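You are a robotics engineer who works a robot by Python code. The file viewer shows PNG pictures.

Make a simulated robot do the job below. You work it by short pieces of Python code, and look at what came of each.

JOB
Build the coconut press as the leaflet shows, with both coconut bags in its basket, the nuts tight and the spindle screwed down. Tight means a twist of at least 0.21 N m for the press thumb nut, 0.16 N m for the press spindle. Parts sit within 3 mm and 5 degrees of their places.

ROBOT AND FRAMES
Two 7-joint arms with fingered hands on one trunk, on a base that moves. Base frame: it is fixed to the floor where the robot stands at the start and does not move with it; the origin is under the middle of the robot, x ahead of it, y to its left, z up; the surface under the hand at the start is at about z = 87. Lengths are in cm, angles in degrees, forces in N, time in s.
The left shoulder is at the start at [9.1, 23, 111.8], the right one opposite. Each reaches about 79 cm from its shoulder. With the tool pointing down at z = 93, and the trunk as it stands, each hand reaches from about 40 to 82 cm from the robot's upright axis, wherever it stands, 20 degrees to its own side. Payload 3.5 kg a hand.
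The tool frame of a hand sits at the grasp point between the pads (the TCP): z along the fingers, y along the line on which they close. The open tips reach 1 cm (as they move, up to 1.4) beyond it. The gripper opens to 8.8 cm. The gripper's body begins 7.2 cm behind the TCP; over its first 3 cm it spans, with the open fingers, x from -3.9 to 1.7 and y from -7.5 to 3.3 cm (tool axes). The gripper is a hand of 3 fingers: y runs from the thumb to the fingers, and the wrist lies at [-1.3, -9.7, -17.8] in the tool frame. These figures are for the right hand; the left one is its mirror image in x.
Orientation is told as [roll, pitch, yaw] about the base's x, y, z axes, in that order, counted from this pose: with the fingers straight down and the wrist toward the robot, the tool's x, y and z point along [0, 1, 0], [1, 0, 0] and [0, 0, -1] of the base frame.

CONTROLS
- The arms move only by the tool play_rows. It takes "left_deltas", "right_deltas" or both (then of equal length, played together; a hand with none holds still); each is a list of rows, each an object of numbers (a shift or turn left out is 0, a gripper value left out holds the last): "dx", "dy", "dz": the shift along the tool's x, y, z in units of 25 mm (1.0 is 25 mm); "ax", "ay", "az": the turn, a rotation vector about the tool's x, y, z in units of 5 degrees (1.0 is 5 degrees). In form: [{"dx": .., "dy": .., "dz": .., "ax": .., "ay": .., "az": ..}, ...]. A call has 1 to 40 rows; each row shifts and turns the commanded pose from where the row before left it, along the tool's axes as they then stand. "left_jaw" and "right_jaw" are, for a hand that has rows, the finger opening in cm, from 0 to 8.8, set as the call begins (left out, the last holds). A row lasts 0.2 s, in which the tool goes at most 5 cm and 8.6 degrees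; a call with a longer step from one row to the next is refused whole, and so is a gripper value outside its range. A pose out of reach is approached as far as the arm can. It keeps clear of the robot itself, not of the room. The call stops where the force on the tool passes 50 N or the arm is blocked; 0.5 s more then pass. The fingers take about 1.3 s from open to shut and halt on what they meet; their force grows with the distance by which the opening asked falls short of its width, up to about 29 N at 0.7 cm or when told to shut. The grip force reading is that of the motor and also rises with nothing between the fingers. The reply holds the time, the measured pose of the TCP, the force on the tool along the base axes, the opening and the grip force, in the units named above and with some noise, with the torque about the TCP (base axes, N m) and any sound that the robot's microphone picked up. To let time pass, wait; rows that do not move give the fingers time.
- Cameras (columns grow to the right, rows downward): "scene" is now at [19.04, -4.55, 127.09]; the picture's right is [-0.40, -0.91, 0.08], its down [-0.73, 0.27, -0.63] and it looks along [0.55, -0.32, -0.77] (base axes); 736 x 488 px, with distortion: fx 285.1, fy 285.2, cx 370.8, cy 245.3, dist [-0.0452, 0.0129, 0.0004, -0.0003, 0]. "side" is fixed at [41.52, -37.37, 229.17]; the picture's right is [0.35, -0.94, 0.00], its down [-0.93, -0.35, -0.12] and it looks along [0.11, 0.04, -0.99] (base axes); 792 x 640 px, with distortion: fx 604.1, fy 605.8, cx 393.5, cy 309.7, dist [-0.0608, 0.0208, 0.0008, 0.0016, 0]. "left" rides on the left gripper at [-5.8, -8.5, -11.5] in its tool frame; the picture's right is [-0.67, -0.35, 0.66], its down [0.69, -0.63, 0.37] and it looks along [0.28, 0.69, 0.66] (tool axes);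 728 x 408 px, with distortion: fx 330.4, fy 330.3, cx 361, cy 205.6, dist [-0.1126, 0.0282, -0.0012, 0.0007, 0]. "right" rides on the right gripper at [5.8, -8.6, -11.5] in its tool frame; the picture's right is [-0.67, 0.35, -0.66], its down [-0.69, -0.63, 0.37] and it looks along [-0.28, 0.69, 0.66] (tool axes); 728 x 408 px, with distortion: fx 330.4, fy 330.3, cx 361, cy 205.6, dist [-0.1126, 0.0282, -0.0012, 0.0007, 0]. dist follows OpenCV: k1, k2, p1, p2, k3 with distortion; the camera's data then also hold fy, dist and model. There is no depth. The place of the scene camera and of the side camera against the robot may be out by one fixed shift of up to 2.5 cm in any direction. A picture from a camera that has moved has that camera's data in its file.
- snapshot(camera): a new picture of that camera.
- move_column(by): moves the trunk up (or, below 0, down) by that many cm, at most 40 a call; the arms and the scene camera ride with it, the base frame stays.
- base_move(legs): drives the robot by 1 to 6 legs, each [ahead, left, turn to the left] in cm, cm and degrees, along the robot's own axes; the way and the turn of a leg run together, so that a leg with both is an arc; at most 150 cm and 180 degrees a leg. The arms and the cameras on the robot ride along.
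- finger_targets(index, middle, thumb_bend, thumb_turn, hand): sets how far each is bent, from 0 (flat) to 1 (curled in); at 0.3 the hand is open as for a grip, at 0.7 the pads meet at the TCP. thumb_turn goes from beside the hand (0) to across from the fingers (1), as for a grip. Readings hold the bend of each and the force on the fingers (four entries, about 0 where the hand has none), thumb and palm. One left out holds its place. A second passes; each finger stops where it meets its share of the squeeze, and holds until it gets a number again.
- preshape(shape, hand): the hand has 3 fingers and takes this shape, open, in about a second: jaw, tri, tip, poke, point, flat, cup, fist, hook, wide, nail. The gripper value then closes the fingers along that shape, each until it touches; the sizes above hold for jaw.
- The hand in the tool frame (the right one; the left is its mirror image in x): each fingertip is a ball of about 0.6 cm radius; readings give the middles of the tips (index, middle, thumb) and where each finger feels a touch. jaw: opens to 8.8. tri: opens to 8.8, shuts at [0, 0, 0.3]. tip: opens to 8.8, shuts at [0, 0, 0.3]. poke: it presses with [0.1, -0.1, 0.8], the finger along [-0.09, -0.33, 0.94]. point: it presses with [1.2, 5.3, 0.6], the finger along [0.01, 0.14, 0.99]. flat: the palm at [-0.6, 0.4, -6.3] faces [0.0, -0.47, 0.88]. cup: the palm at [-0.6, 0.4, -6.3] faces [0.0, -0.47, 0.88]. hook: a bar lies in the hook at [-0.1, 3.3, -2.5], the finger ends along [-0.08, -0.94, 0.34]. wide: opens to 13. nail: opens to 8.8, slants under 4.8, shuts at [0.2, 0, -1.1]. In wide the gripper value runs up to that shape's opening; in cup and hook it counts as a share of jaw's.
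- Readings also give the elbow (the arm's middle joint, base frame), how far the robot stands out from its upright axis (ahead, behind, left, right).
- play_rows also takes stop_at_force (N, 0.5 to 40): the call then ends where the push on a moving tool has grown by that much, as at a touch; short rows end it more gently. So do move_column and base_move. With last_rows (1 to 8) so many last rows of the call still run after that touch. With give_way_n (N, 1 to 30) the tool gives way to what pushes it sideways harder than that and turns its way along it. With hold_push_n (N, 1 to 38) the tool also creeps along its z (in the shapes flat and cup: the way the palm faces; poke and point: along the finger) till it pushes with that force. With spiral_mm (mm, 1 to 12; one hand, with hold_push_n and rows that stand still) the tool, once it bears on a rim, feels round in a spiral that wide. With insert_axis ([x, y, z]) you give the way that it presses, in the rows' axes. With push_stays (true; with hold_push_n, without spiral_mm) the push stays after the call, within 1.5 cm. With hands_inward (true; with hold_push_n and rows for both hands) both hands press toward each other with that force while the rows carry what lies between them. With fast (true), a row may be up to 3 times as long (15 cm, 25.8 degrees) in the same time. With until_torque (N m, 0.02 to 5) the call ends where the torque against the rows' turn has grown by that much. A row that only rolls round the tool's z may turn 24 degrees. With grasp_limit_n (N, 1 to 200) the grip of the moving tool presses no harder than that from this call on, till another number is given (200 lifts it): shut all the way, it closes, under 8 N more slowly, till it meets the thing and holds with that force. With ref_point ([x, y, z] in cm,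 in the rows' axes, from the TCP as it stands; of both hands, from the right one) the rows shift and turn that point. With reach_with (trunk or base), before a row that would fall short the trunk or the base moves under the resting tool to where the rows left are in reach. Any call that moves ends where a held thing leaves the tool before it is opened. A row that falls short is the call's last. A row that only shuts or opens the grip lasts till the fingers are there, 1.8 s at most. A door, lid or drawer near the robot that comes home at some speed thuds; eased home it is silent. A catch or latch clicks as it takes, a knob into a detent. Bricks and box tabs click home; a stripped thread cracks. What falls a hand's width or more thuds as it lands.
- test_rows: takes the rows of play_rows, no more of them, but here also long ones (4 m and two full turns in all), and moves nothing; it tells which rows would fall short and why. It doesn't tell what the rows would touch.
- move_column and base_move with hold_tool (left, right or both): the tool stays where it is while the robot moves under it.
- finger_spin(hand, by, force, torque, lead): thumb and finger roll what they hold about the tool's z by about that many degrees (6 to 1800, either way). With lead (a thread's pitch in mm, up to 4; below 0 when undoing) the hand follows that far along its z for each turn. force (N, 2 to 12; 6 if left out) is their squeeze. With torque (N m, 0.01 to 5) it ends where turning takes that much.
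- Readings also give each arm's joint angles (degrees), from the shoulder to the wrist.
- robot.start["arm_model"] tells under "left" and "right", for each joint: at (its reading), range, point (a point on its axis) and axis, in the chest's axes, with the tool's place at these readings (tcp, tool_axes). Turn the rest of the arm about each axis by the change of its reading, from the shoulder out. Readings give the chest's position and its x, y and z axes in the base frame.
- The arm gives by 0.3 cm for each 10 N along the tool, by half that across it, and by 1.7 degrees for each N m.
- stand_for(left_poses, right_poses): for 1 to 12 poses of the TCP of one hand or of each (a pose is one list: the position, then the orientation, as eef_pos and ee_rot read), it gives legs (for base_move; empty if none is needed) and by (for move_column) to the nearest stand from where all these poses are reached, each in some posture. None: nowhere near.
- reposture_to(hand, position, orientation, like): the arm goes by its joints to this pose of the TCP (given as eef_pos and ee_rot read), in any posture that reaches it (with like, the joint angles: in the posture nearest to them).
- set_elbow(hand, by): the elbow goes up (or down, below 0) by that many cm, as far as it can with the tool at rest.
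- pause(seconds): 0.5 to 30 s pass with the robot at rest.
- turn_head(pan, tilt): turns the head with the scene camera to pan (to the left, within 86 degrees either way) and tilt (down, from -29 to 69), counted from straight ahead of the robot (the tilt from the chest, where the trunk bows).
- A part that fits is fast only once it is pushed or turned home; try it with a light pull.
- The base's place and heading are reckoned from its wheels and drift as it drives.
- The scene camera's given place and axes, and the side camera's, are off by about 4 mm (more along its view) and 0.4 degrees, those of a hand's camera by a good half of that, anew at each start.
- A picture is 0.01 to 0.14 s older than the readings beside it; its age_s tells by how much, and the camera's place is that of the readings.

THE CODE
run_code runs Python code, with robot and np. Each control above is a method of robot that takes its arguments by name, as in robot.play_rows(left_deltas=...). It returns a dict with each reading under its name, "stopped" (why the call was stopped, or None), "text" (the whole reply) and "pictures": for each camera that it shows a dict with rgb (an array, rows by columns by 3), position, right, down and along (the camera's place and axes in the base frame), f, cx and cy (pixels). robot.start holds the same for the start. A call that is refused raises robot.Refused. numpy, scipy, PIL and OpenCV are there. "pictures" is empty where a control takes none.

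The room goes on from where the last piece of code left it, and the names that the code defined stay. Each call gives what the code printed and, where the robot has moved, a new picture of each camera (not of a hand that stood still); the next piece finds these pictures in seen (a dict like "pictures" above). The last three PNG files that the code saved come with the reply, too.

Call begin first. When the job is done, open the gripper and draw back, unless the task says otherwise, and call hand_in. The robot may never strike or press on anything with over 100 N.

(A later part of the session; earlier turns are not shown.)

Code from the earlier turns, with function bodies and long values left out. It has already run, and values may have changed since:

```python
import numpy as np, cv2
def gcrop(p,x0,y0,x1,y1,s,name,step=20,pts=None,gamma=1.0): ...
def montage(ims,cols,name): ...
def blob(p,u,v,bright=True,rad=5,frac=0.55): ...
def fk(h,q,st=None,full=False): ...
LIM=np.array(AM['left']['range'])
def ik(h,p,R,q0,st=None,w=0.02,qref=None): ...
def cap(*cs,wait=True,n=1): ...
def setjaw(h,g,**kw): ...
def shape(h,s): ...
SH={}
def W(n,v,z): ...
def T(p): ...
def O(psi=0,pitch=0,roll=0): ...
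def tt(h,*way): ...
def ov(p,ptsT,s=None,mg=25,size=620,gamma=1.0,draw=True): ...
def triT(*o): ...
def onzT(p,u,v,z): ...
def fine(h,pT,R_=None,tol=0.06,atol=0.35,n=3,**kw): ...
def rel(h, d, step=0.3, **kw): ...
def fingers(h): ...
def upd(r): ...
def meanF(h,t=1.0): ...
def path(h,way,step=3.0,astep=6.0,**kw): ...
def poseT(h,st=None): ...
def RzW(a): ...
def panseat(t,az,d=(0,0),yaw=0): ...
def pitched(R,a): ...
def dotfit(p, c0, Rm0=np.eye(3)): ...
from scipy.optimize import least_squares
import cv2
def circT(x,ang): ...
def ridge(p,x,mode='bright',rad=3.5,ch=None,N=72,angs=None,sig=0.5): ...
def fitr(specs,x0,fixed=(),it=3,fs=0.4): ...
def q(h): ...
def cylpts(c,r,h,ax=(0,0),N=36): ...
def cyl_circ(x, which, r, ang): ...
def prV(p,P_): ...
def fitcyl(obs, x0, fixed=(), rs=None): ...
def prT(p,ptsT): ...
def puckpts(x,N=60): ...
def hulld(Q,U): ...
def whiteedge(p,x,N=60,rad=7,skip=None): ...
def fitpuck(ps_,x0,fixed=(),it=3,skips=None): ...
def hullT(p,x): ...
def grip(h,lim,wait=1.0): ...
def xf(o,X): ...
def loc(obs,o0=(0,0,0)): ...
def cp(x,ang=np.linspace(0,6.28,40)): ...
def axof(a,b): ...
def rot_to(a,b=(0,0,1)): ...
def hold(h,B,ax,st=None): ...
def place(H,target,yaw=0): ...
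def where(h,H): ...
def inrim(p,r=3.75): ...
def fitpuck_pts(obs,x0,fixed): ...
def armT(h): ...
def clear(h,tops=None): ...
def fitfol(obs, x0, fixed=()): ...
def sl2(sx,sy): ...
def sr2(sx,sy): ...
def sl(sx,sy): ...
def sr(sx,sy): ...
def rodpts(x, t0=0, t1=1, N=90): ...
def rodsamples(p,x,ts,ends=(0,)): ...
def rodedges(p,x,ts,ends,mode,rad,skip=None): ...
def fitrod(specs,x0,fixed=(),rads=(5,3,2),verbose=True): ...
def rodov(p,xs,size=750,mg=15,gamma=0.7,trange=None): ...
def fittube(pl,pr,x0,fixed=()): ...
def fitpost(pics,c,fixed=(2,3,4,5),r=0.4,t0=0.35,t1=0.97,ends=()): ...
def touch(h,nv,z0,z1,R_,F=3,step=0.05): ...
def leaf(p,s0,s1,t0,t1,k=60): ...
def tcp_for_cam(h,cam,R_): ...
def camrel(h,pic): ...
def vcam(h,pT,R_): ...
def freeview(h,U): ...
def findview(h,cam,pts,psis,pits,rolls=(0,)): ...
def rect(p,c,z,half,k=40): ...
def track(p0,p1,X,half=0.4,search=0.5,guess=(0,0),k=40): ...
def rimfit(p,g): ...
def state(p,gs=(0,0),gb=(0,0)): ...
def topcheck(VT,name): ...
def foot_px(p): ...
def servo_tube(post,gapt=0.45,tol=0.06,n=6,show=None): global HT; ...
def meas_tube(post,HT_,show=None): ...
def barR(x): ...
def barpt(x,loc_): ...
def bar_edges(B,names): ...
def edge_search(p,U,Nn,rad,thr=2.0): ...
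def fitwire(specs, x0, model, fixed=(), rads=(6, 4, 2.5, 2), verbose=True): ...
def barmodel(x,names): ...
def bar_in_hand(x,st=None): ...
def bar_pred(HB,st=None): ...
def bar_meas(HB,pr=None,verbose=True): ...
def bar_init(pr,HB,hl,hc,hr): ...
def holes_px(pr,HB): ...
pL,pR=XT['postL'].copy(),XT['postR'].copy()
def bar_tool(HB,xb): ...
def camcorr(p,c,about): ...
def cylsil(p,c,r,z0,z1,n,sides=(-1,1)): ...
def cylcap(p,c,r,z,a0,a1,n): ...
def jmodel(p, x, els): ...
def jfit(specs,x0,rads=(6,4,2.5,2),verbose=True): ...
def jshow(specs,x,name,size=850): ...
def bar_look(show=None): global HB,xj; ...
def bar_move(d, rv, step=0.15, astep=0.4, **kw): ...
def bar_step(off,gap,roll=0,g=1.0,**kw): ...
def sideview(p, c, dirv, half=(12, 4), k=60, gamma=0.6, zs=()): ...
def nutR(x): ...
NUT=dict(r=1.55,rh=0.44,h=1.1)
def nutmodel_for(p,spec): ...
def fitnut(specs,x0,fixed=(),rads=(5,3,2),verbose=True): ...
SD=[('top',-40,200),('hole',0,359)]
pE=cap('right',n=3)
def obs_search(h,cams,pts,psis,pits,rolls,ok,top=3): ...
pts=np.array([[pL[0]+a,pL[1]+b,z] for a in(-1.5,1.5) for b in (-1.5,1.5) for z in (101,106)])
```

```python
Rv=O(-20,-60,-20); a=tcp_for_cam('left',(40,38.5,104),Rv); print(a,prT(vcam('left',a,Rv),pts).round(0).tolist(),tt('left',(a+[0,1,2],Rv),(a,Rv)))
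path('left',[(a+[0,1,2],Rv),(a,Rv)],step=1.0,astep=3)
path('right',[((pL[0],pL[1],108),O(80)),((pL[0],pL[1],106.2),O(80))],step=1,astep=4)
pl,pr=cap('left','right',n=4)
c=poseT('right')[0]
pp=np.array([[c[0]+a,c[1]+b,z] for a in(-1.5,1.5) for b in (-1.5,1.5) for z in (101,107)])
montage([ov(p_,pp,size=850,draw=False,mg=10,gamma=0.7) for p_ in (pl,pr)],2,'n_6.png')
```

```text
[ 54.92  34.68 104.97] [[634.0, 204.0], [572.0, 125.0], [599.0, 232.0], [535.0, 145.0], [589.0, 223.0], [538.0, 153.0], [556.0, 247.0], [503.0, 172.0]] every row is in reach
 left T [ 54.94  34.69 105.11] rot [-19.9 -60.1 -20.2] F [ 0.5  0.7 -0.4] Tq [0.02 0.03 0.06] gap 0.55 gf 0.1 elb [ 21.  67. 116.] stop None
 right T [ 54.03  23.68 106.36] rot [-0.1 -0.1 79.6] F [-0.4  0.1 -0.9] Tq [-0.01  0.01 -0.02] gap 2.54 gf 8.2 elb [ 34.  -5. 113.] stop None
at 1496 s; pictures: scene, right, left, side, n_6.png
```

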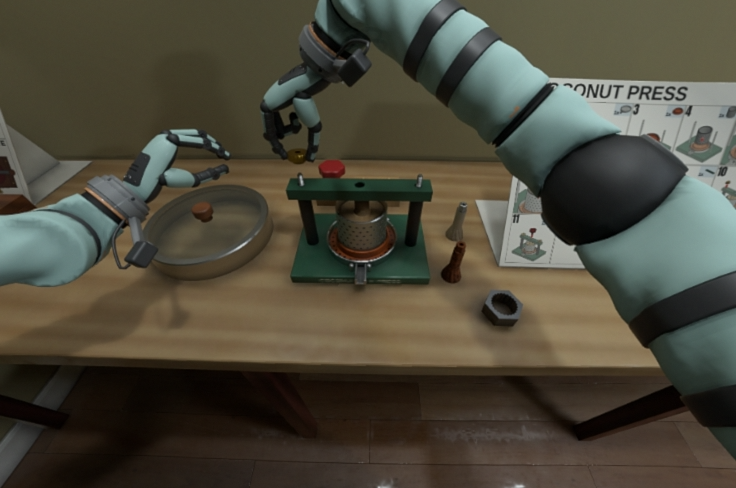

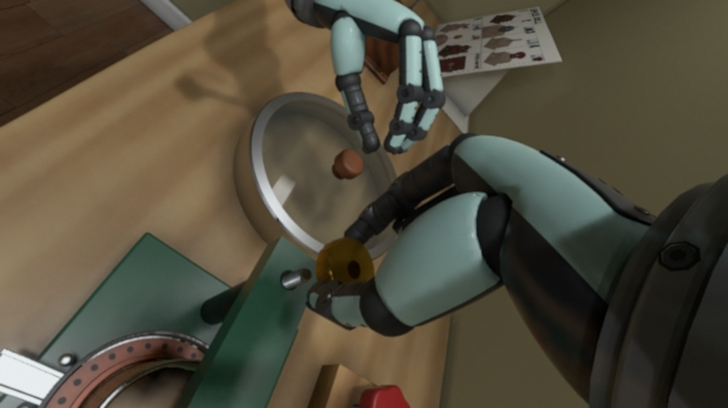

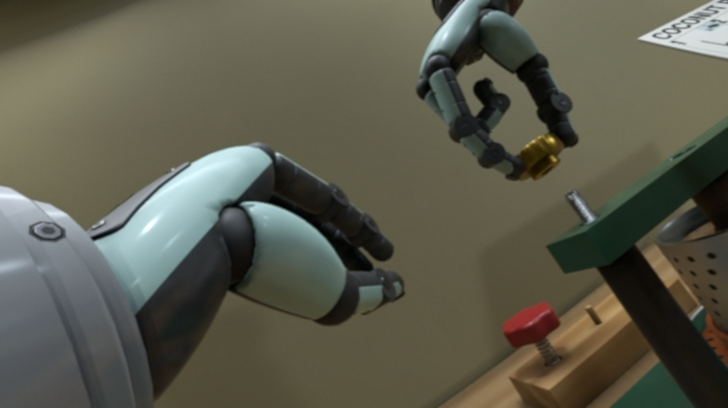

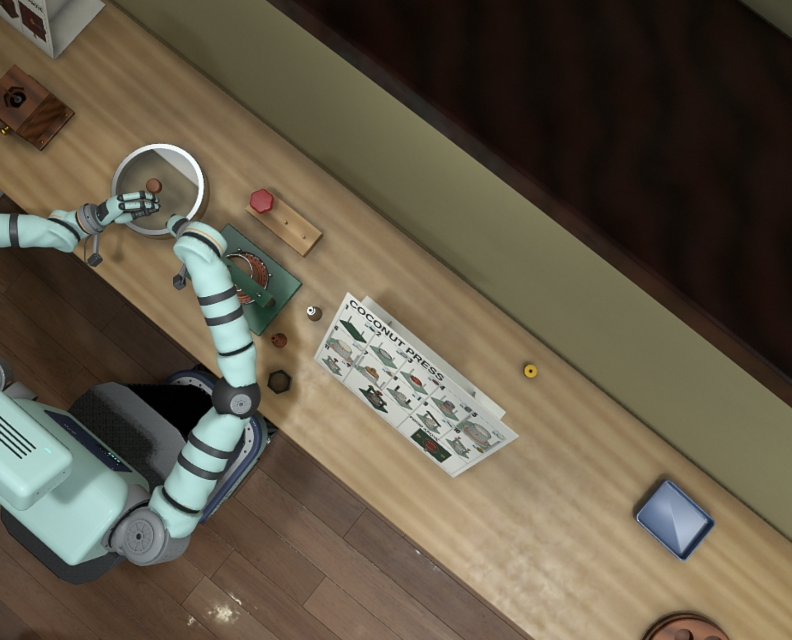

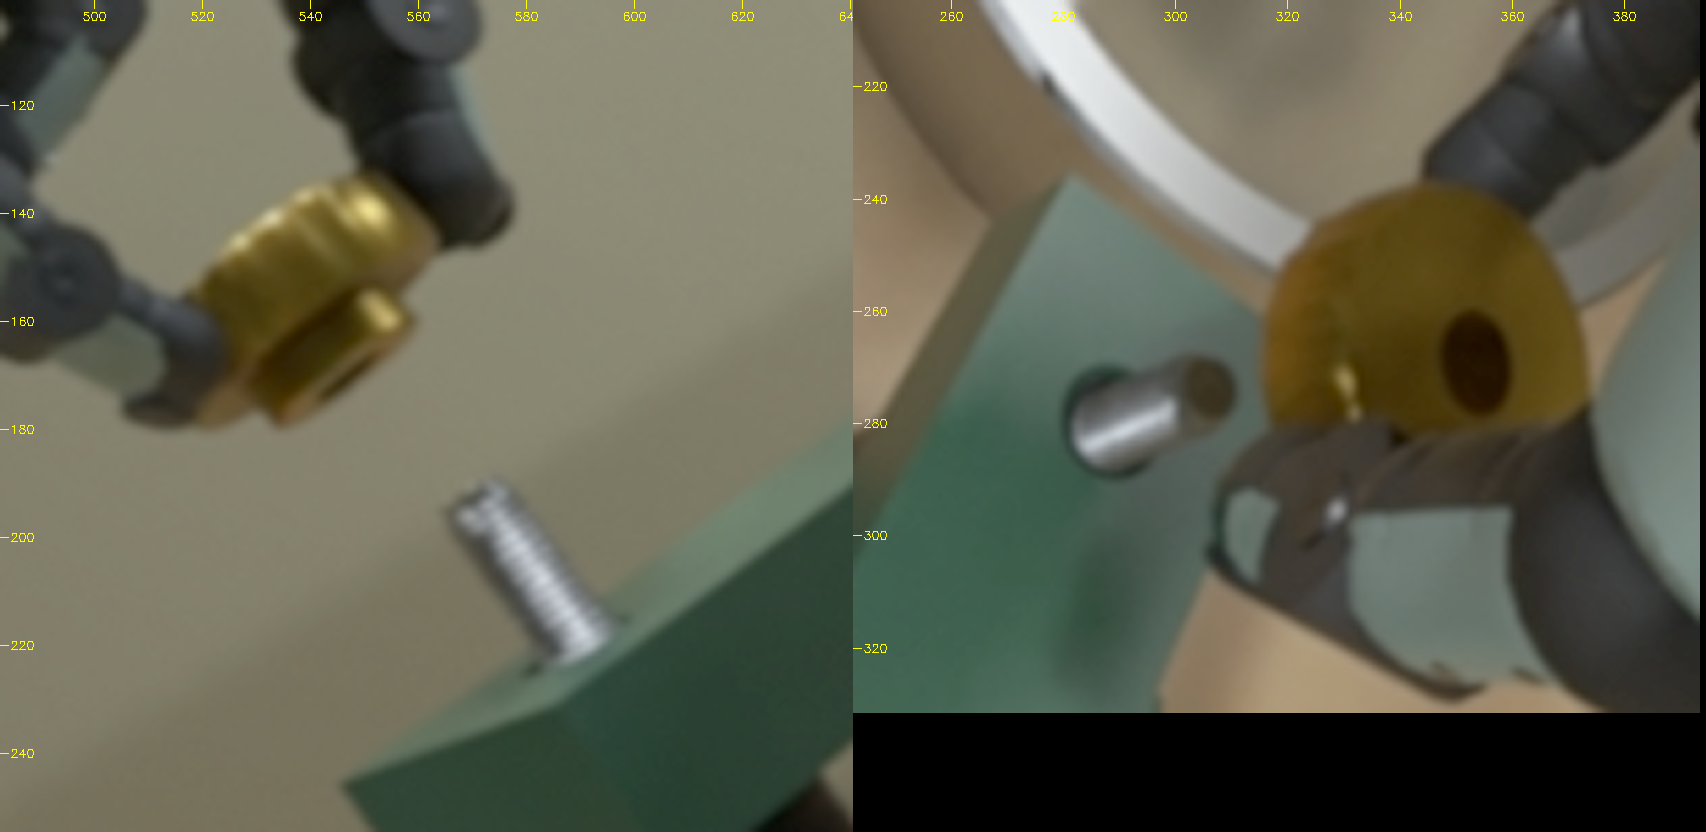

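```python
NUT.update(hub=0.9,H=1.52)
def nut_els(p,x,els,N_):
    R=nutR(x); cam=R.T@(T(p['position'])-x[:3]); b=np.arctan2(-cam[1],-cam[0]); Ps=[];Ts=[]
    for e in els:
        nm=e[0]
        if nm in('hubsil','wsil'):
            r=N_['hub'] if nm=='hubsil' else N_['r']; zs=np.linspace(-N_['h']-0.2,-N_['H']+0.08,4) if nm=='hubsil' else np.linspace(-0.15,-N_['h']+0.15,4)
            for sg in e[1]:
                a=b+sg*(np.pi/2+np.arcsin(r/np.hypot(*cam[:2])))
                Ps.append(np.array([[r*np.cos(a),r*np.sin(a),z] for z in zs])); Ts.append(np.tile([0,0,1.],(len(zs),1)))
            continue
        r,z={'top':(N_['r'],0),'hole':(N_['rh'],0),'bot':(N_['r'],-N_['h']),'hub':(N_['hub'],-N_['H']),'hubtop':(N_['hub'],-N_['h'])}[nm]
        a=b+np.radians(np.arange(e[1],e[2]+1,(20 if nm=='hole' else 10 if nm=='hub' else 8)))
        Ps.append(np.stack([r*np.cos(a),r*np.sin(a),z+0*a],1)); Ts.append(np.stack([-np.sin(a),np.cos(a),0*a],1))
    return np.vstack(Ps)@R.T+x[:3],np.vstack(Ts)@R.T
def nmodel(p,x,els):
    # x: nut5, post2, zbar, cam6, hub r, H
    N_=dict(NUT); N_.update(hub=x[14],H=x[15]); Ps=[];Ts=[]
    for e in els:
        if e[0]=='nut': a,b=nut_els(p,x[:5],e[1],N_)
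        if e[0]=='post': a,b=cylsil(p,x[5:7],0.395,x[7]+e[1],x[7]+e[2],e[3],*e[4:])
        if e[0]=='bhole': a,b=cylcap(p,x[5:7],0.56,x[7],*e[1:])
        if e[0]=='ptop': a,b=cylcap(p,x[5:7],0.33,x[7]+1.85,*e[1:])
        if e[0]=='sp': a,b=cylsil(p,x[5:7],1.075,x[7]+e[1],x[7]+e[2],e[3],*e[4:])
        Ps.append(a);Ts.append(b)
    return np.vstack(Ps),np.vstack(Ts)
def gfit(specs,x0,model,prior,ci,about,rads=(5,3,2),moved='left'):
    x=np.array(x0,float)
    def samp(p,els,x):
        if p['h']==moved: p=camcorr(p,x[ci:ci+6],about)
        P_,Tn=model(p,x,els); U=prT(p,P_); t=prT(p,P_+Tn*0.01)-U; t/=np.linalg.norm(t,axis=1)[:,None]
        return U,np.stack([t[:,1],-t[:,0]],1)
    for rad in rads:
        E=[edge_search(p,*samp(p,els,x),rad*k) for p,els,k in specs]
        def res(xx):
            o=[]
            for (p,els,k),(e,ok) in zip(specs,E):
                U,Nn=samp(p,els,xx); d=((e-U)*Nn).sum(1)[ok]; o.append(np.sign(d)*0.4*np.sqrt(np.log1p((d/0.4)**2)))
            return np.concatenate(o+[prior(xx)*0.3])
        r=least_squares(res,x+1e-4); x=r.x
    return x,[f'{ok.sum()}/{len(ok)}' for e,ok in E],round(float(np.median(np.abs(r.fun))),2)
def gshow(specs,x,model,ci,about,name,size=800,moved='left'):
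    ims=[]
    for p,els,k in specs:
        pp=camcorr(p,x[ci:ci+6],about) if p['h']==moved else p
        ims.append(ov(pp,model(pp,x,els)[0],size=size,gamma=0.7,mg=12))
    montage(ims,2,name)
def nprior(x): return np.r_[(x[7]-101.45)/0.15,x[8:11]/0.2,x[11:14]/0.3,(x[14]-NUT['hub'])/SH,(x[15]-NUT['H'])/SH]
SH=0.1
def nfit(specs,x0,rads=(5,3,2),show=None):
    ab=[x0[5],x0[6],103]
    x,n,med=gfit(specs,x0,nmodel,nprior,8,ab,rads)
    foot=x[:3]-axof(x[3],x[4])*x[15]; off=foot-np.array([x[5],x[6],x[7]+1.85])
    print('nut',np.round(x[:5],2),'post',np.round(x[5:8],2),'cam',np.round(x[8:14],2),'hub',np.round(x[14:],2),n,med,'\n   foot-post',np.round(off,2))
    if show: gshow(specs,x,nmodel,8,ab,show)
    return x,off
c=triT((pr,353.5,269.3),(pl,535,145.5))[0]; pt=triT((pr,306,274),(pl,570,192.5))[0]; print(c,pt,poseT('right')[0])
NR=[('nut',[('top',-20,75),('hole',0,359),('bot',110,170)]),('post',0.15,1.5,6),('ptop',-100,100,7),('bhole',110,250,6)]
NL=[('nut',[('top',130,230),('hub',-70,70),('hubsil',(-1,1)),('wsil',(-1,))]),('post',0.4,1.5,8),('ptop',140,220,3)]
xn=np.r_[c,0,0,pt[:2],101.45,np.zeros(6),0.9,1.52]
xn,off=nfit([(pr,NR,1),(pl,NL,1)],xn,rads=(6,5,4,3,2),show='n_7.png')
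```

```text
[ 54.3   23.47 106.4 ] [ 53.83  23.88 103.1 ] [ 54.02  23.7  106.36]
nut [ 54.54  23.72 106.31   7.92  -1.98] post [ 53.9   23.98 101.14] cam [ 0.07 -0.15  0.22  0.07  0.11  0.01] hub [0.7  1.38] ['56/63', '47/59'] 0.23 
   foot-post [ 0.44 -0.21  1.96]
at 1496 s; pictures: n_7.png
```

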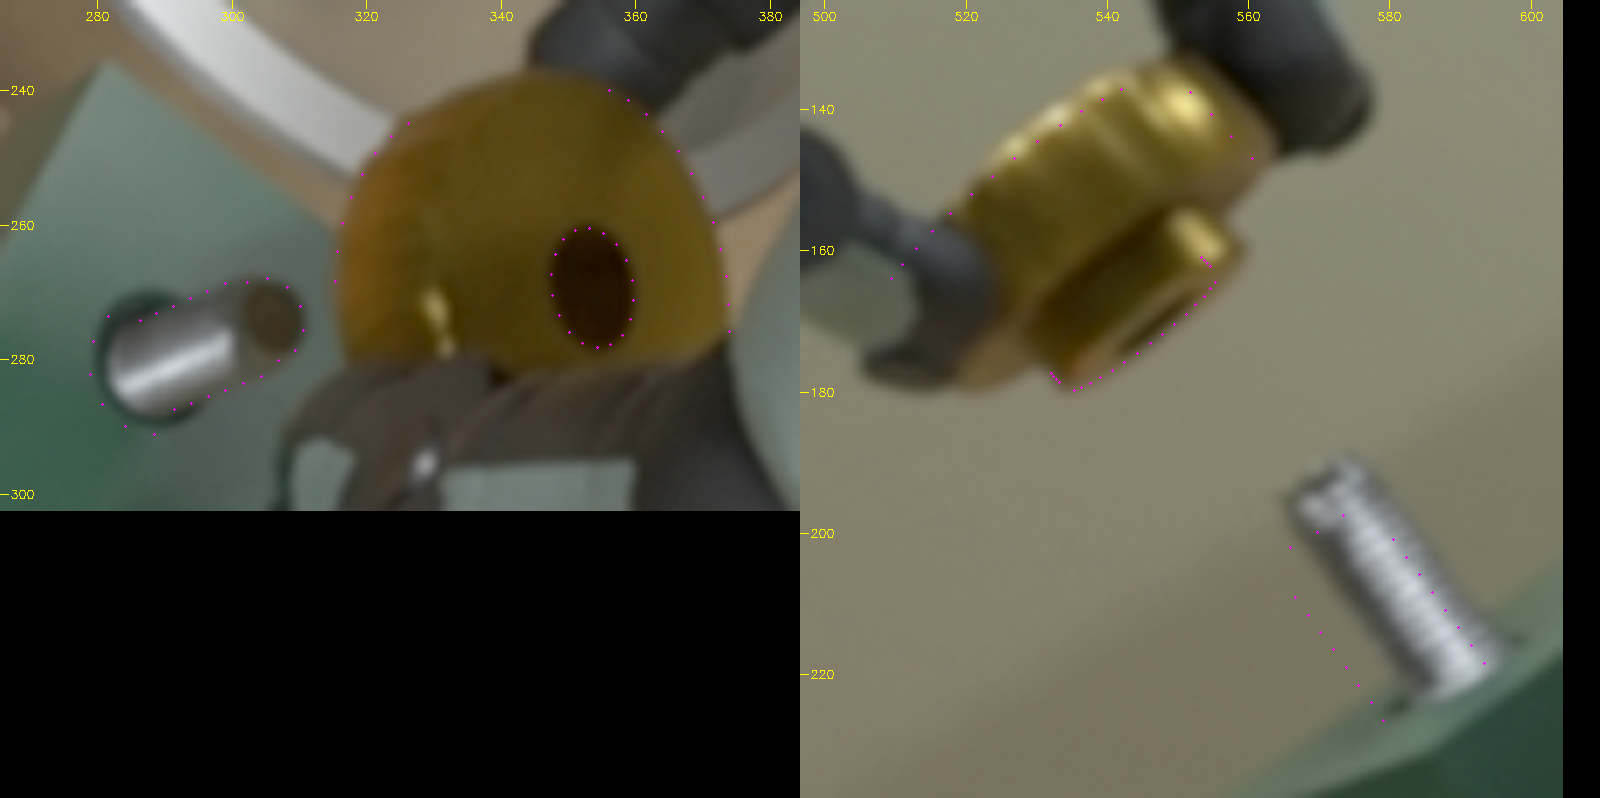

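```python
path('right',[((pL[0],pL[1],109),O(80)),((44,6,110),O(55)),((35,-15,106),O(45)),((34.0,-18.05,90),O(45))],step=2,astep=4)
pE=cap('right',n=3); fingers('right')
z=poseT('right')[0][2]
rel('right',(0,0,88.6-z),step=0.15)
rel('right',(0,0,-0.7),step=0.04,stop_at_force=2.5)
pF=cap('right',n=3); print(meanF('right'))
montage([gcrop(p_,290,200,400,330,6,None,gamma=0.7) for p_ in (pE,pF)],2,'n_8.png')
```

```text
right T [ 34.13 -18.23  89.75] rot [ 0.  -0.3 45.4] F [ 0.  -0.4 -1.2] Tq [ 0.02  0.02 -0.02] gap 2.42 gf 8.2 elb [  2. -37. 102.] stop None
   gap 2.4 gf 7.9 ff [5.6, 0.0, 0.1, 0.1, 6.0, 0.0] tips [[0.02, 1.72, 0.33], [-0.67, -0.2, -4.93], [0.1, -1.86, 0.31]] touch [[-0.07, 1.42, 0.34], None, [-0.05, -1.4, 0.33]]
 right T [ 34.02 -18.28  88.59] rot [ 0.  -0.3 45.4] F [ 0.1  0.1 -0.9] Tq [-0.04  0.02  0.02] gap 2.37 gf 8.1 elb [  2. -37. 101.] stop None
  >> stopped in row 14 (right hand): the force on the tool changed by as much as was asked; the commanded pose now lies on the row's line, as far along as the tool got
 right T [ 34.14 -18.09  88.25] rot [ 0.  -0.3 45.3] F [0.6 0.9 0.5] Tq [ 0.02  0.01 -0.01] gap 2.37 gf 7.8 elb [  2. -37. 101.] stop stopped in row 14 (right hand): the force on the tool changed by as much as was asked; the commanded pose now lies on the row's line, as far along as the tool got
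(array([-0.91,  0.86, -0.7 ]), array([-0.02, -0.03, -0.03]))
at 1511 s; pictures: scene, right, side, n_8.png
```

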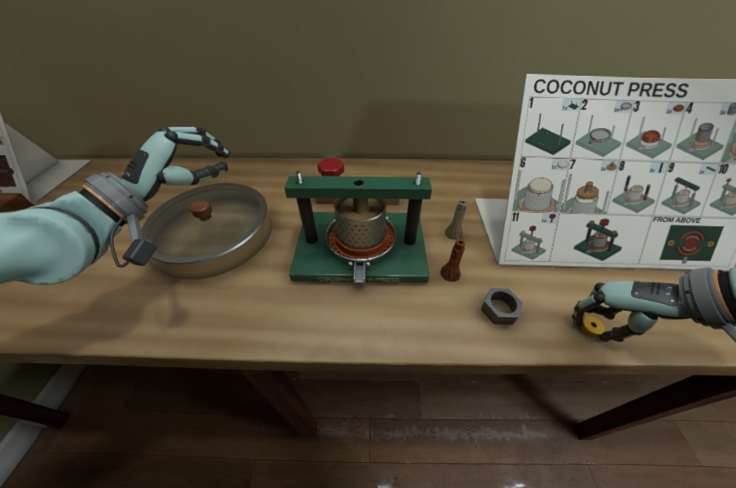

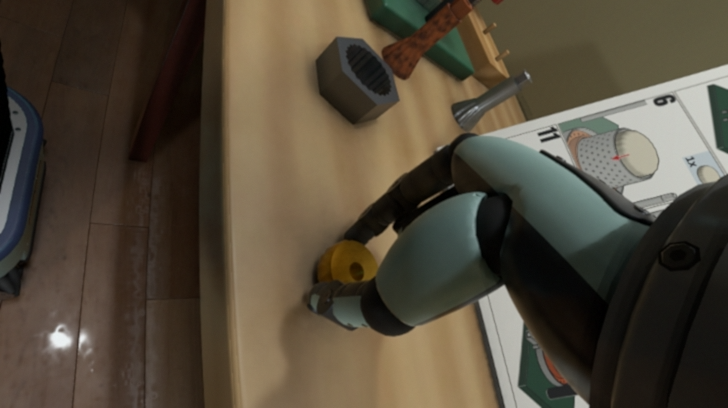

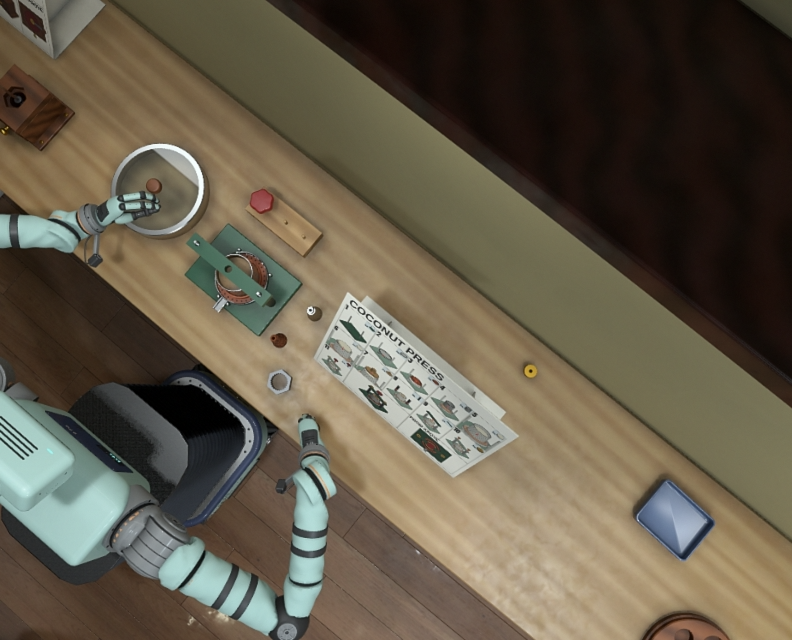

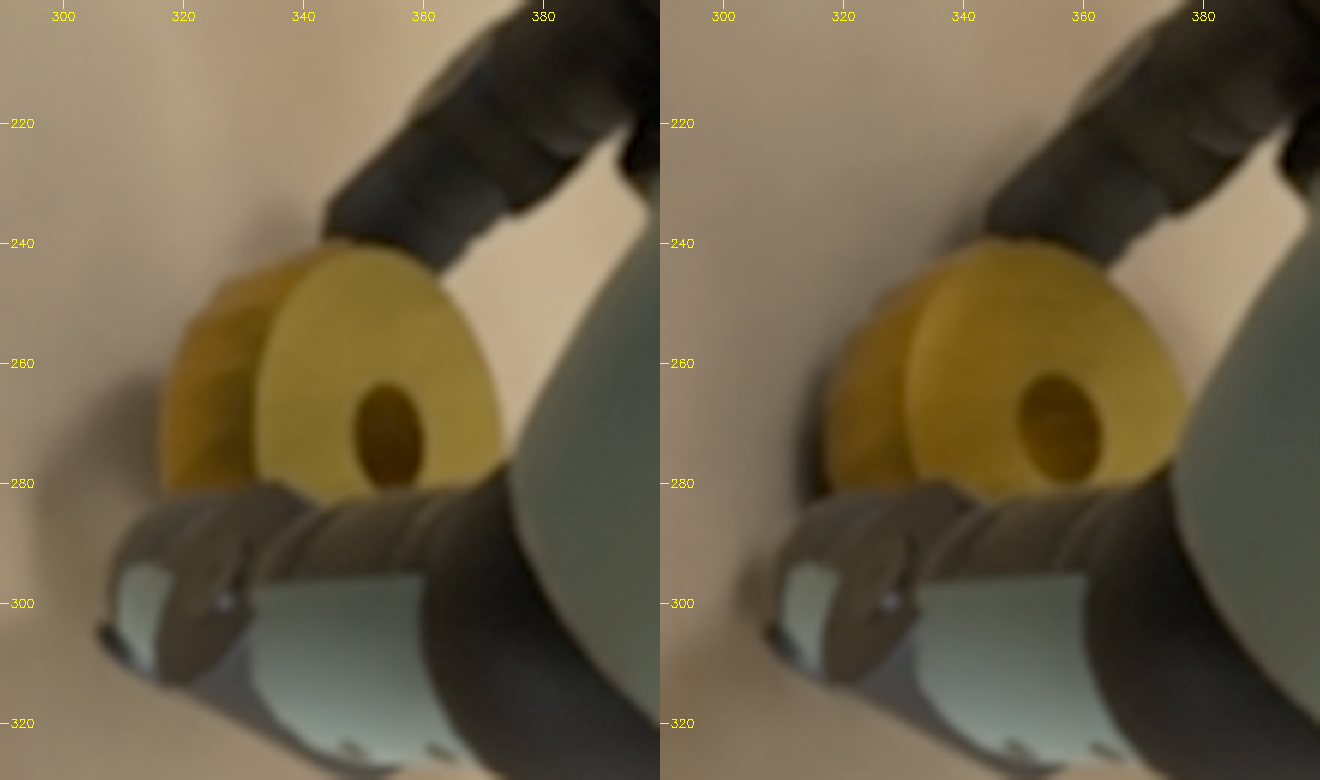

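```python
setjaw('right',4.6); upd(robot.pause(seconds=0.8)); fingers('right')
rel('right',(0,0,3.5),step=0.5)
for s in ('tri','jaw'):
    shape('right',s); setjaw('right',2.6); upd(robot.pause(seconds=0.5)); print(s); fingers('right')
setjaw('right',4.6)
pD=cap('right',n=4)
u=blob(pD,*prT(pD,[(34.2,-18.3,88.52)])[0],bright=False,rad=13); print(u)
xn1=fitnut([(pD,SD)],[*onzT(pD,*u,88.52),0,0],fixed=(2,3,4),rads=(3,2,2))
```

```text
gap 4.48 gf 0.2 ff [0.1, 0.0, 0.0, 0.0, 0.0, 0.0] tips [[0.04, 2.82, 0.21], [-0.72, -0.3, -3.91], [0.0, -3.05, 0.29]] touch None
 right T [ 34.12 -18.07  91.69] rot [-0.1 -0.3 45.3] F [ 0.5  0.1 -0.5] Tq [-0.02  0.   -0.02] gap 4.48 gf 0.1 elb [  2. -37. 103.] stop None
tri
   gap 2.61 gf 0.0 ff [0.1, 0.0, 0.0, 0.0, 0.0, 0.0] tips [[0.72, 1.92, 0.34], [-0.77, 1.87, 0.37], [0.03, -1.89, 0.19]] touch None
jaw
   gap 2.57 gf 0.0 ff [0.1, 0.0, 0.0, 0.0, 0.0, 0.1] tips [[0.52, 1.93, 0.34], [-0.89, 1.87, 0.43], [0.03, -1.97, 0.31]] touch None
(np.float64(314.1808107430272), np.float64(284.2045305517368))
wire [ 34.55 -18.49  88.52   0.     0.  ] [48] med 0.12
at 1523 s; pictures: scene, right, side
```

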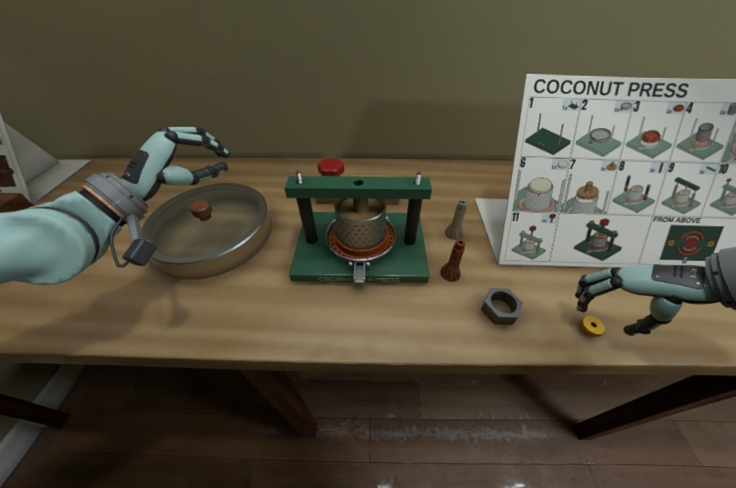

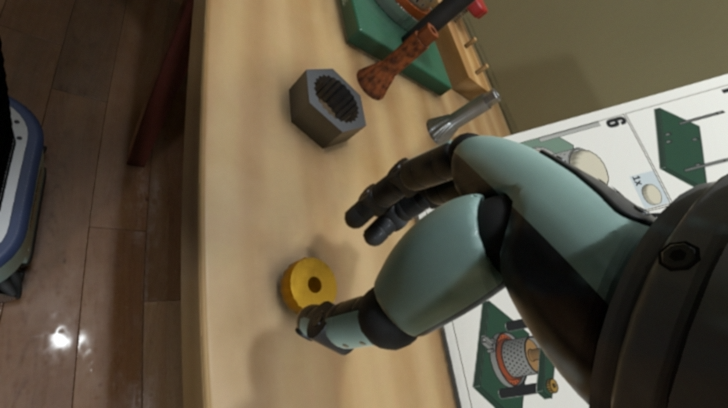

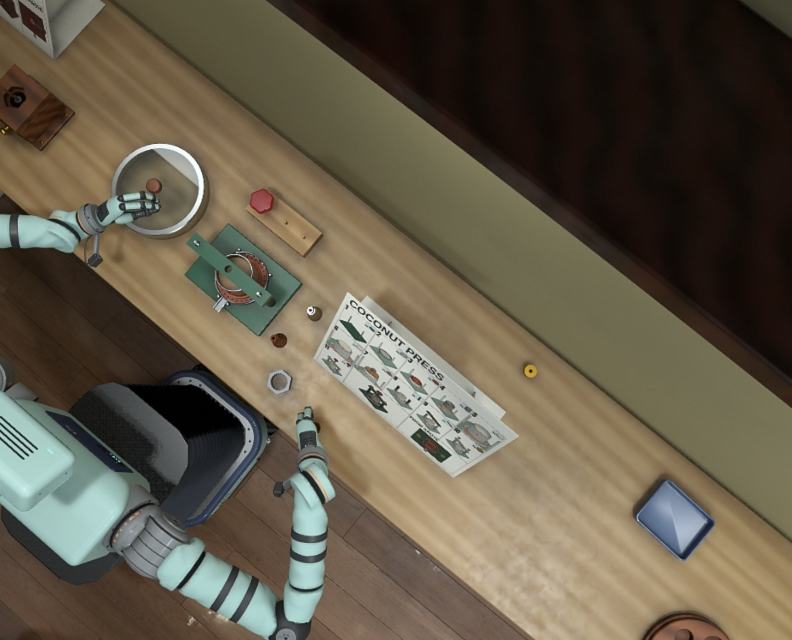

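```python
shape('right','tri'); setjaw('right',4.3)
N1=xn1[:3].copy()
fine('right',(N1[0],N1[1],89.8),O(45),step=0.6,tol=0.1)
fine('right',(N1[0],N1[1],88.33),O(45),step=0.3,tol=0.08,stop_at_force=6)
pE=cap('right',n=3); u=blob(pE,*prT(pE,[N1])[0],bright=False,rad=11); c=onzT(pE,*u,88.52); d=c-poseT('right')[0]; print(u,c,d)
if np.linalg.norm(d[:2])>0.1: rel('right',(d[0]*0.8,d[1]*0.8,0),step=0.1)
grip('right',10)
pF=cap('right',n=3)
rel('right',(0,0,3),step=0.4); upd(robot.pause(seconds=3)); fingers('right')
pE=cap('right',n=3)
montage([gcrop(p_,290,200,400,330,6,None,gamma=0.7) for p_ in (pF,pE)],2,'n_9.png')
```

```text
right T [ 34.69 -18.55  89.76] rot [-0.1  0.1 44.8] F [ 0.6 -0.1  0.4] Tq [-0.04 -0.   -0.02] gap 4.31 gf 0.0 elb [  2. -37. 103.] stop None
 right T [ 34.42 -18.7   88.32] rot [-0.1  0.  44.9] F [-0.2  1.3  0.4] Tq [-0.03  0.01  0.01] gap 4.31 gf 0.1 elb [  2. -36. 101.] stop None
(np.float64(347.77461041316667), np.float64(260.03455534022777)) [ 34.52 -18.38  88.52] [0.08 0.32 0.19]
 right T [ 34.66 -18.33  88.37] rot [-0.1  0.1 44.8] F [-0.1 -0.  -0.5] Tq [ 0.   -0.01  0.  ] gap 4.31 gf 0.1 elb [  2. -37. 101.] stop None
 right T [ 34.68 -18.25  88.45] rot [-0.1  0.1 44.9] F [-0.6 -0.5  0. ] Tq [ 0.03 -0.01  0.02] gap 2.26 gf 9.8 elb [  2. -37. 101.] stop None
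   gap 2.26 gf 9.8 ff [4.0, 4.4, 0.1, 0.0, 8.5, 0.1] tips [[0.77, 1.42, 0.26], [-0.83, 1.63, 0.37], [-0.01, -2.05, 0.19]] touch [[0.68, 1.12, 0.27], [-0.69, 1.25, 0.27], [-0.01, -1.71, 0.24]]
 right T [ 34.66 -18.25  91.3 ] rot [-0.1  0.1 44.9] F [0.6 0.4 0.3] Tq [-0.   -0.02 -0.01] gap 2.3 gf 10.0 elb [  3. -37. 104.] stop None
   gap 2.2 gf 9.5 ff [3.7, 5.5, 0.0, 0.0, 9.1, 0.0] tips [[0.81, 1.49, 0.41], [-0.67, 1.58, 0.36], [-0.04, -2.12, 0.23]] touch [[0.62, 1.19, 0.41], [-0.66, 1.16, 0.31], [-0.09, -1.77, 0.14]]
at 1540 s; pictures: scene, right, side, n_9.png
```

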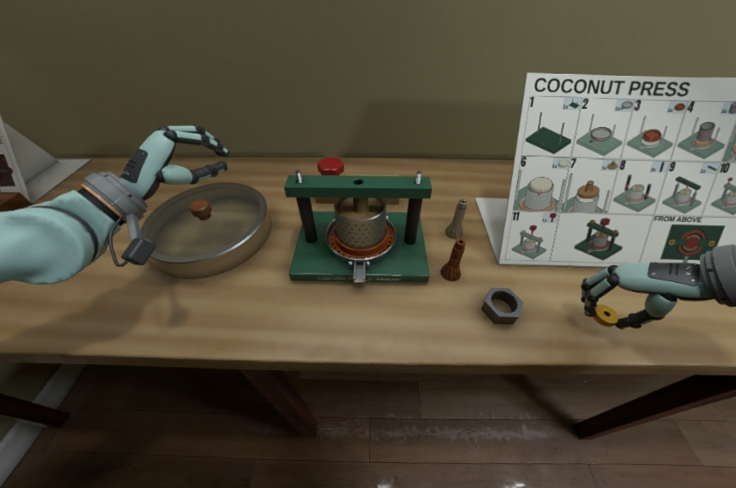

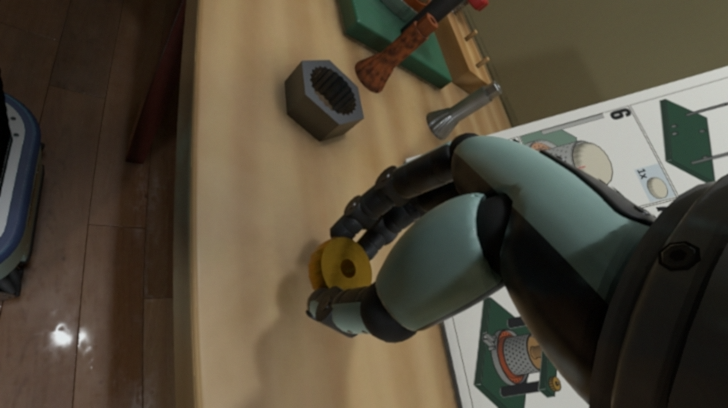

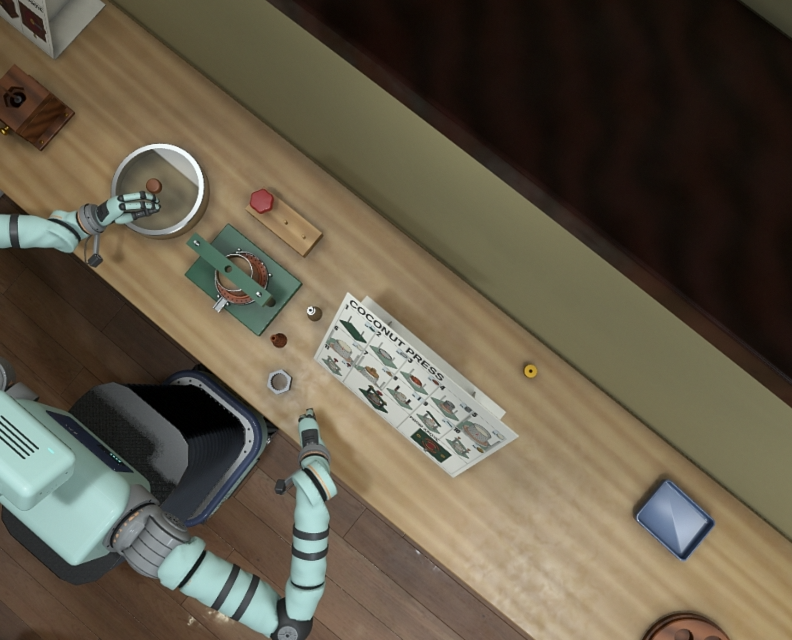

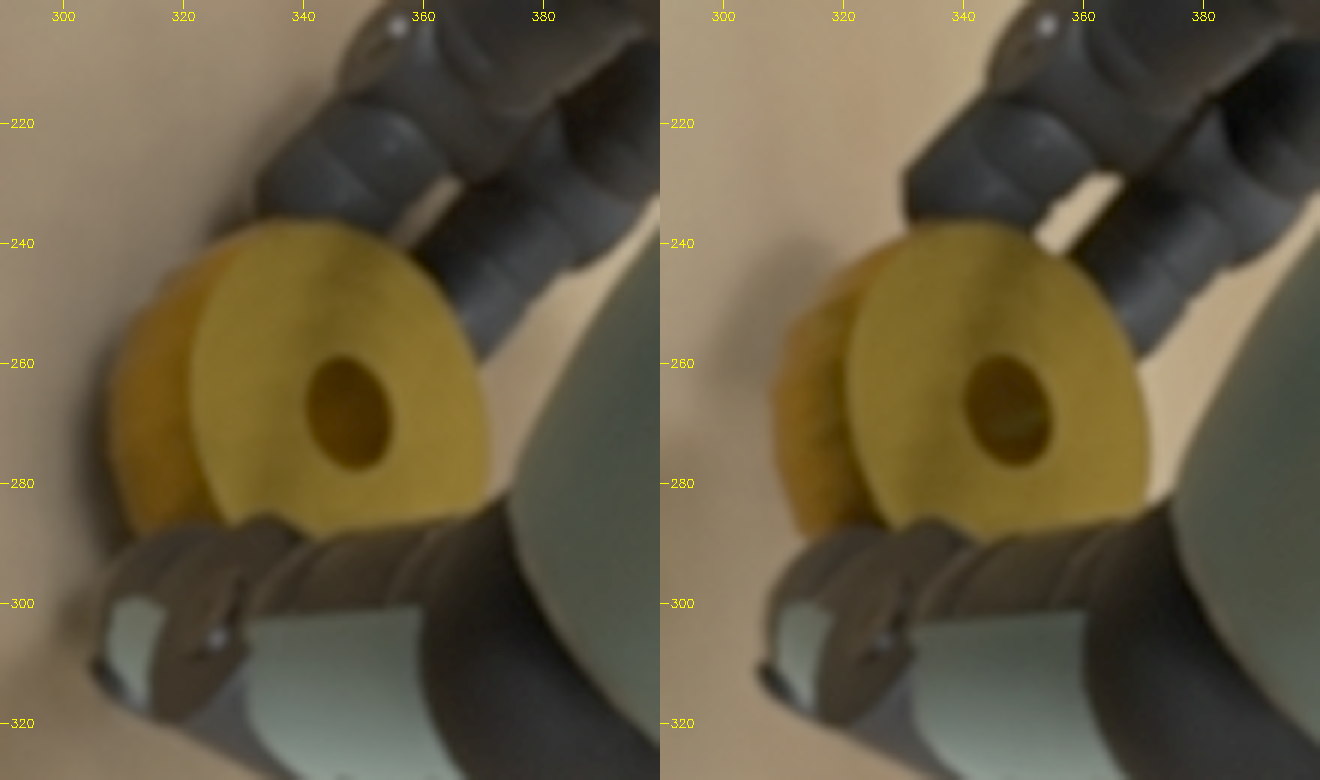

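```python
SN=[('top',-35,190),('hole',0,359),('bot',115,185)]
u=(347.7,268.3)
xa=fitnut([(pF,SN)],[*onzT(pF,*u,88.52),0,0],fixed=(2,3,4),rads=(3,2,2))
xa=fitnut([(pF,SN)],xa,rads=(3,2,2))
xb_=fitnut([(pE,SN)],[*onzT(pE,*u,91.45),0,0],rads=(3,2,2))
HN=hold('right',xb_[:3],axof(*xb_[3:5]),pE['st']); print(HN['B'],HN['ax'])
path('right',[((35,-15,108),O(45)),((44,6,110),O(55)),((pL[0],pL[1],109),O(80)),((pL[0],pL[1],106),O(80))],step=2,astep=4)
pl,pr=cap('left','right',n=4); fingers('right')
B,tl=where('right',HN); xb_=fitnut([(pr,SN)],[*B,*tl],rads=(4,3,2,2))
c=poseT('right')[0]
pp=np.array([[c[0]+a,c[1]+b,z] for a in(-1.5,1.5) for b in (-1.5,1.5) for z in (101,106.5)])
montage([ov(p_,pp,size=850,draw=False,mg=10,gamma=0.7) for p_ in (pl,pr)],2,'n_10.png')
```

```text
wire [ 34.62 -18.37  88.52   0.     0.  ] [52] med 0.32
wire [ 34.47 -18.41  88.7    0.93  -3.35] [51] med 0.1
wire [ 34.62 -18.34  91.39  -1.12  -1.66] [52] med 0.15
[-0.01 -0.1  -0.06] [-0.01 -0.04 -1.  ]
 right T [ 53.79  23.84 105.99] rot [ 0.  -0.1 79.8] F [-0.9 -0.6 -0.6] Tq [0.   0.02 0.  ] gap 2.32 gf 9.7 elb [ 34.  -5. 113.] stop None
   gap 2.32 gf 10.0 ff [4.5, 5.4, 0.1, 0.0, 9.4, 0.0] tips [[0.71, 1.51, 0.43], [-0.67, 1.58, 0.36], [-0.04, -2.12, 0.23]] touch [[0.47, 1.12, 0.48], [-0.71, 1.2, 0.34], [-0.03, -1.69, 0.17]]
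wire [ 53.92  23.84 106.06  -0.37  -0.01] [53] med 0.22
at 1549 s; pictures: scene, right, side, n_10.png
```

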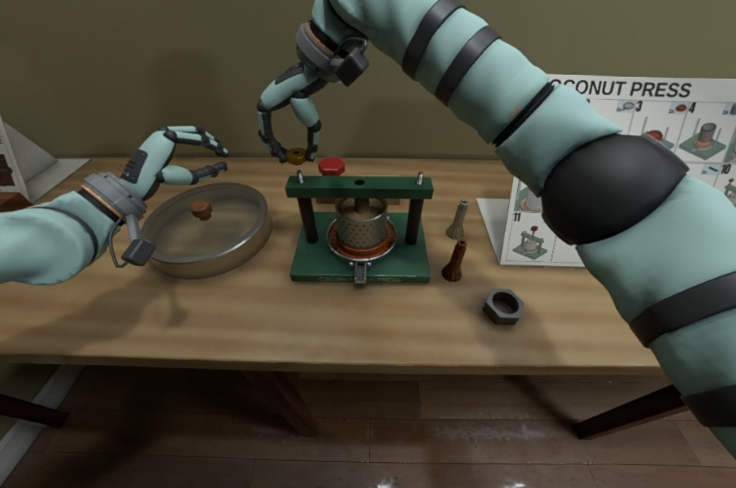

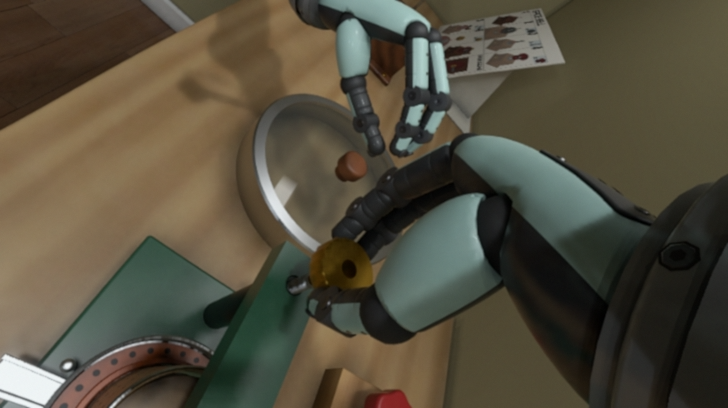

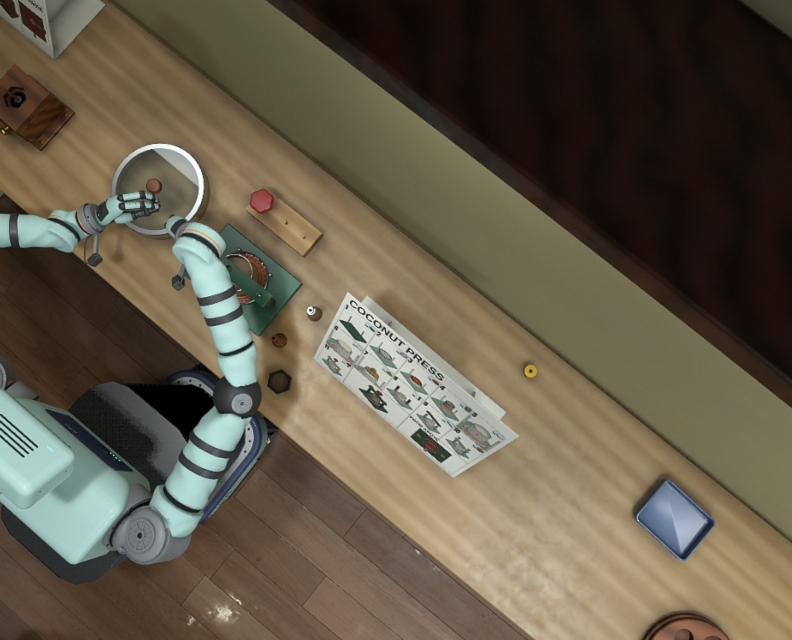

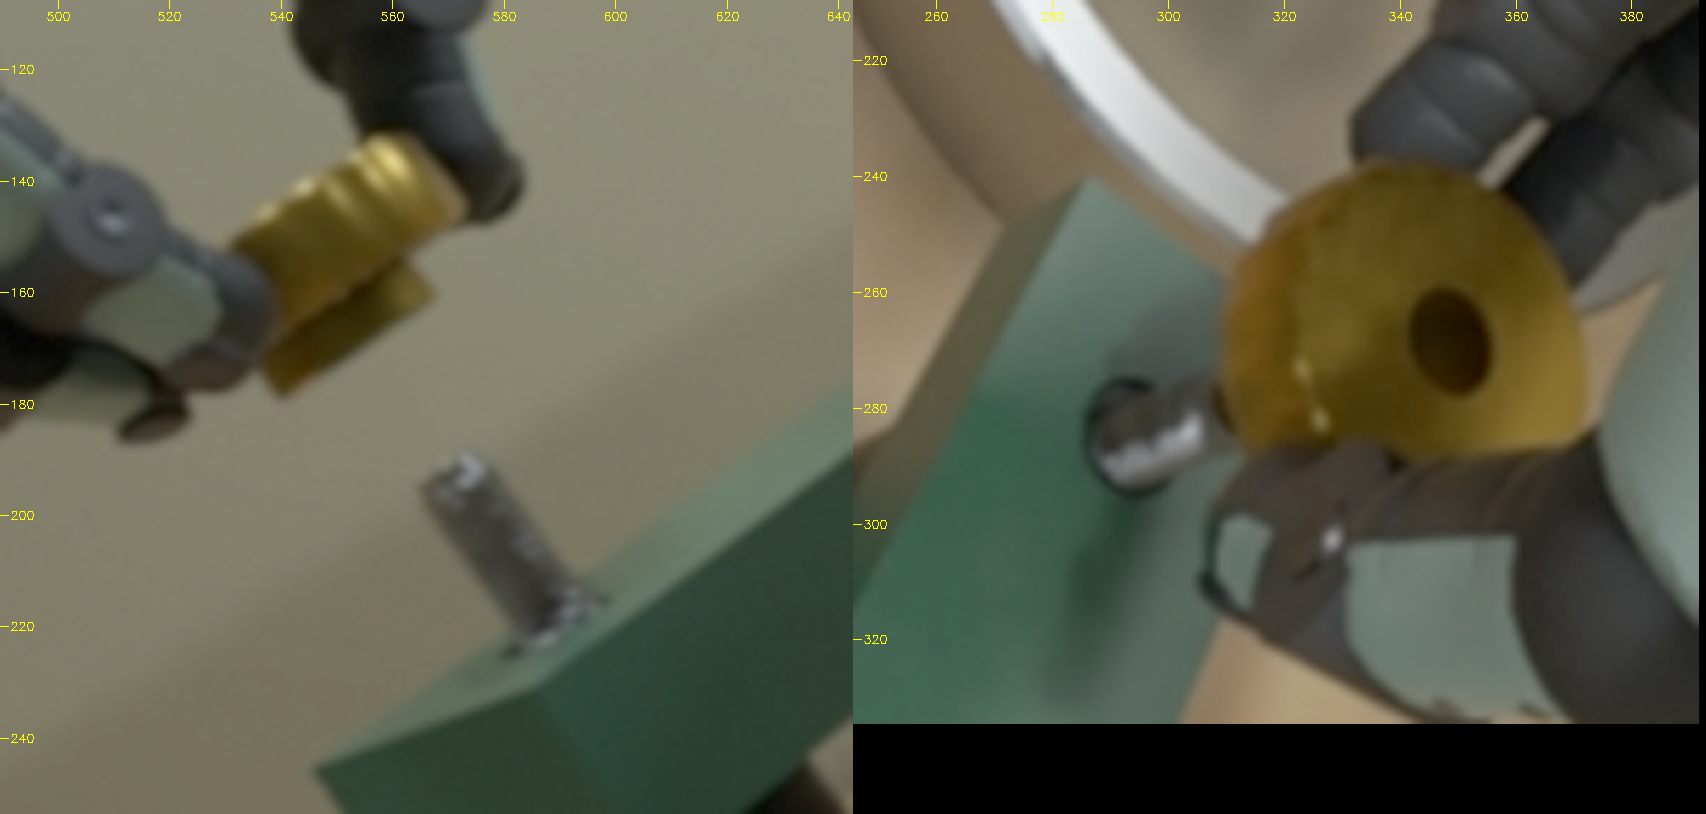

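```python
def upright(p,c,half=(2.2,3.2),k=130,gamma=0.7,lines=()):
    cam=T(p['position']); u=(np.array(c[:2])-cam[:2]); u/=np.linalg.norm(u); dirv=np.array([u[1],-u[0]])  # to the right in the view
    s=np.arange(-half[0],half[0],1/k); t=np.arange(half[1],-half[1],-1/k); S_,T_=np.meshgrid(s,t)
    X=np.array(c)+S_[...,None]*np.array([dirv[0],dirv[1],0])+T_[...,None]*np.array([0,0,1.])
    U=prT(p,X.reshape(-1,3)).reshape(*S_.shape,2).astype(np.float32)
    raw=cv2.remap(p['rgb'].astype(np.float32),U[...,0],U[...,1],cv2.INTER_CUBIC)
    im=(255*(np.clip(raw,0,255)/255.)**gamma).astype(np.uint8)
    for z in np.arange(np.ceil(c[2]-half[1]),c[2]+half[1],0.5):
        y=int((c[2]+half[1]-z)*k); cv2.line(im,(0,y),(8,y),(255,255,0),1); cv2.putText(im,'%g'%z,(10,y+4),0,.4,(255,255,0),1)
    for x_ in np.arange(-np.floor(half[0]*2)/2,half[0],0.5):
        x=int(round((x_+half[0])*k)); cv2.line(im,(x,0),(x,8),(255,255,0),1); cv2.putText(im,'%g'%x_,(x-10,20),0,.4,(255,255,0),1)
    for x_ in lines:
        x=int(round((x_+half[0])*k)); im[::6,x]=(255,0,255)
    return im,raw,s,c[2]+t,dirv
def span(raw,s,zz,z0,z1,lo,hi,w=0.22):
    # outer edges of a thing against the background, near lo and hi
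    pr_=np.sqrt(np.clip(raw[(zz>z0)&(zz<z1)].mean(0),0,None)); out=[]
    for e,sg in((lo,1),(hi,-1)):
        m=np.where(np.abs(s-e)<w)[0][::sg]; bg=pr_[m[:4]].mean(0); d=np.linalg.norm(pr_[m]-bg,axis=1); th=0.5*np.percentile(d,85); i=np.argmax(d>th); out.append(s[m[i]])
    return np.array(out)
c=[pL[0],pL[1],103.6]
A=upright(pl,c,lines=(0,)); Bm=upright(pr,c,half=(2.2,4.5),k=92,lines=(0,))
print(A[4],Bm[4])
montage([A[0],Bm[0]],2,'n_11.png')
```

```text
[-0.73 -0.68] [ 0.72 -0.7 ]
at 1549 s; pictures: n_11.png
```

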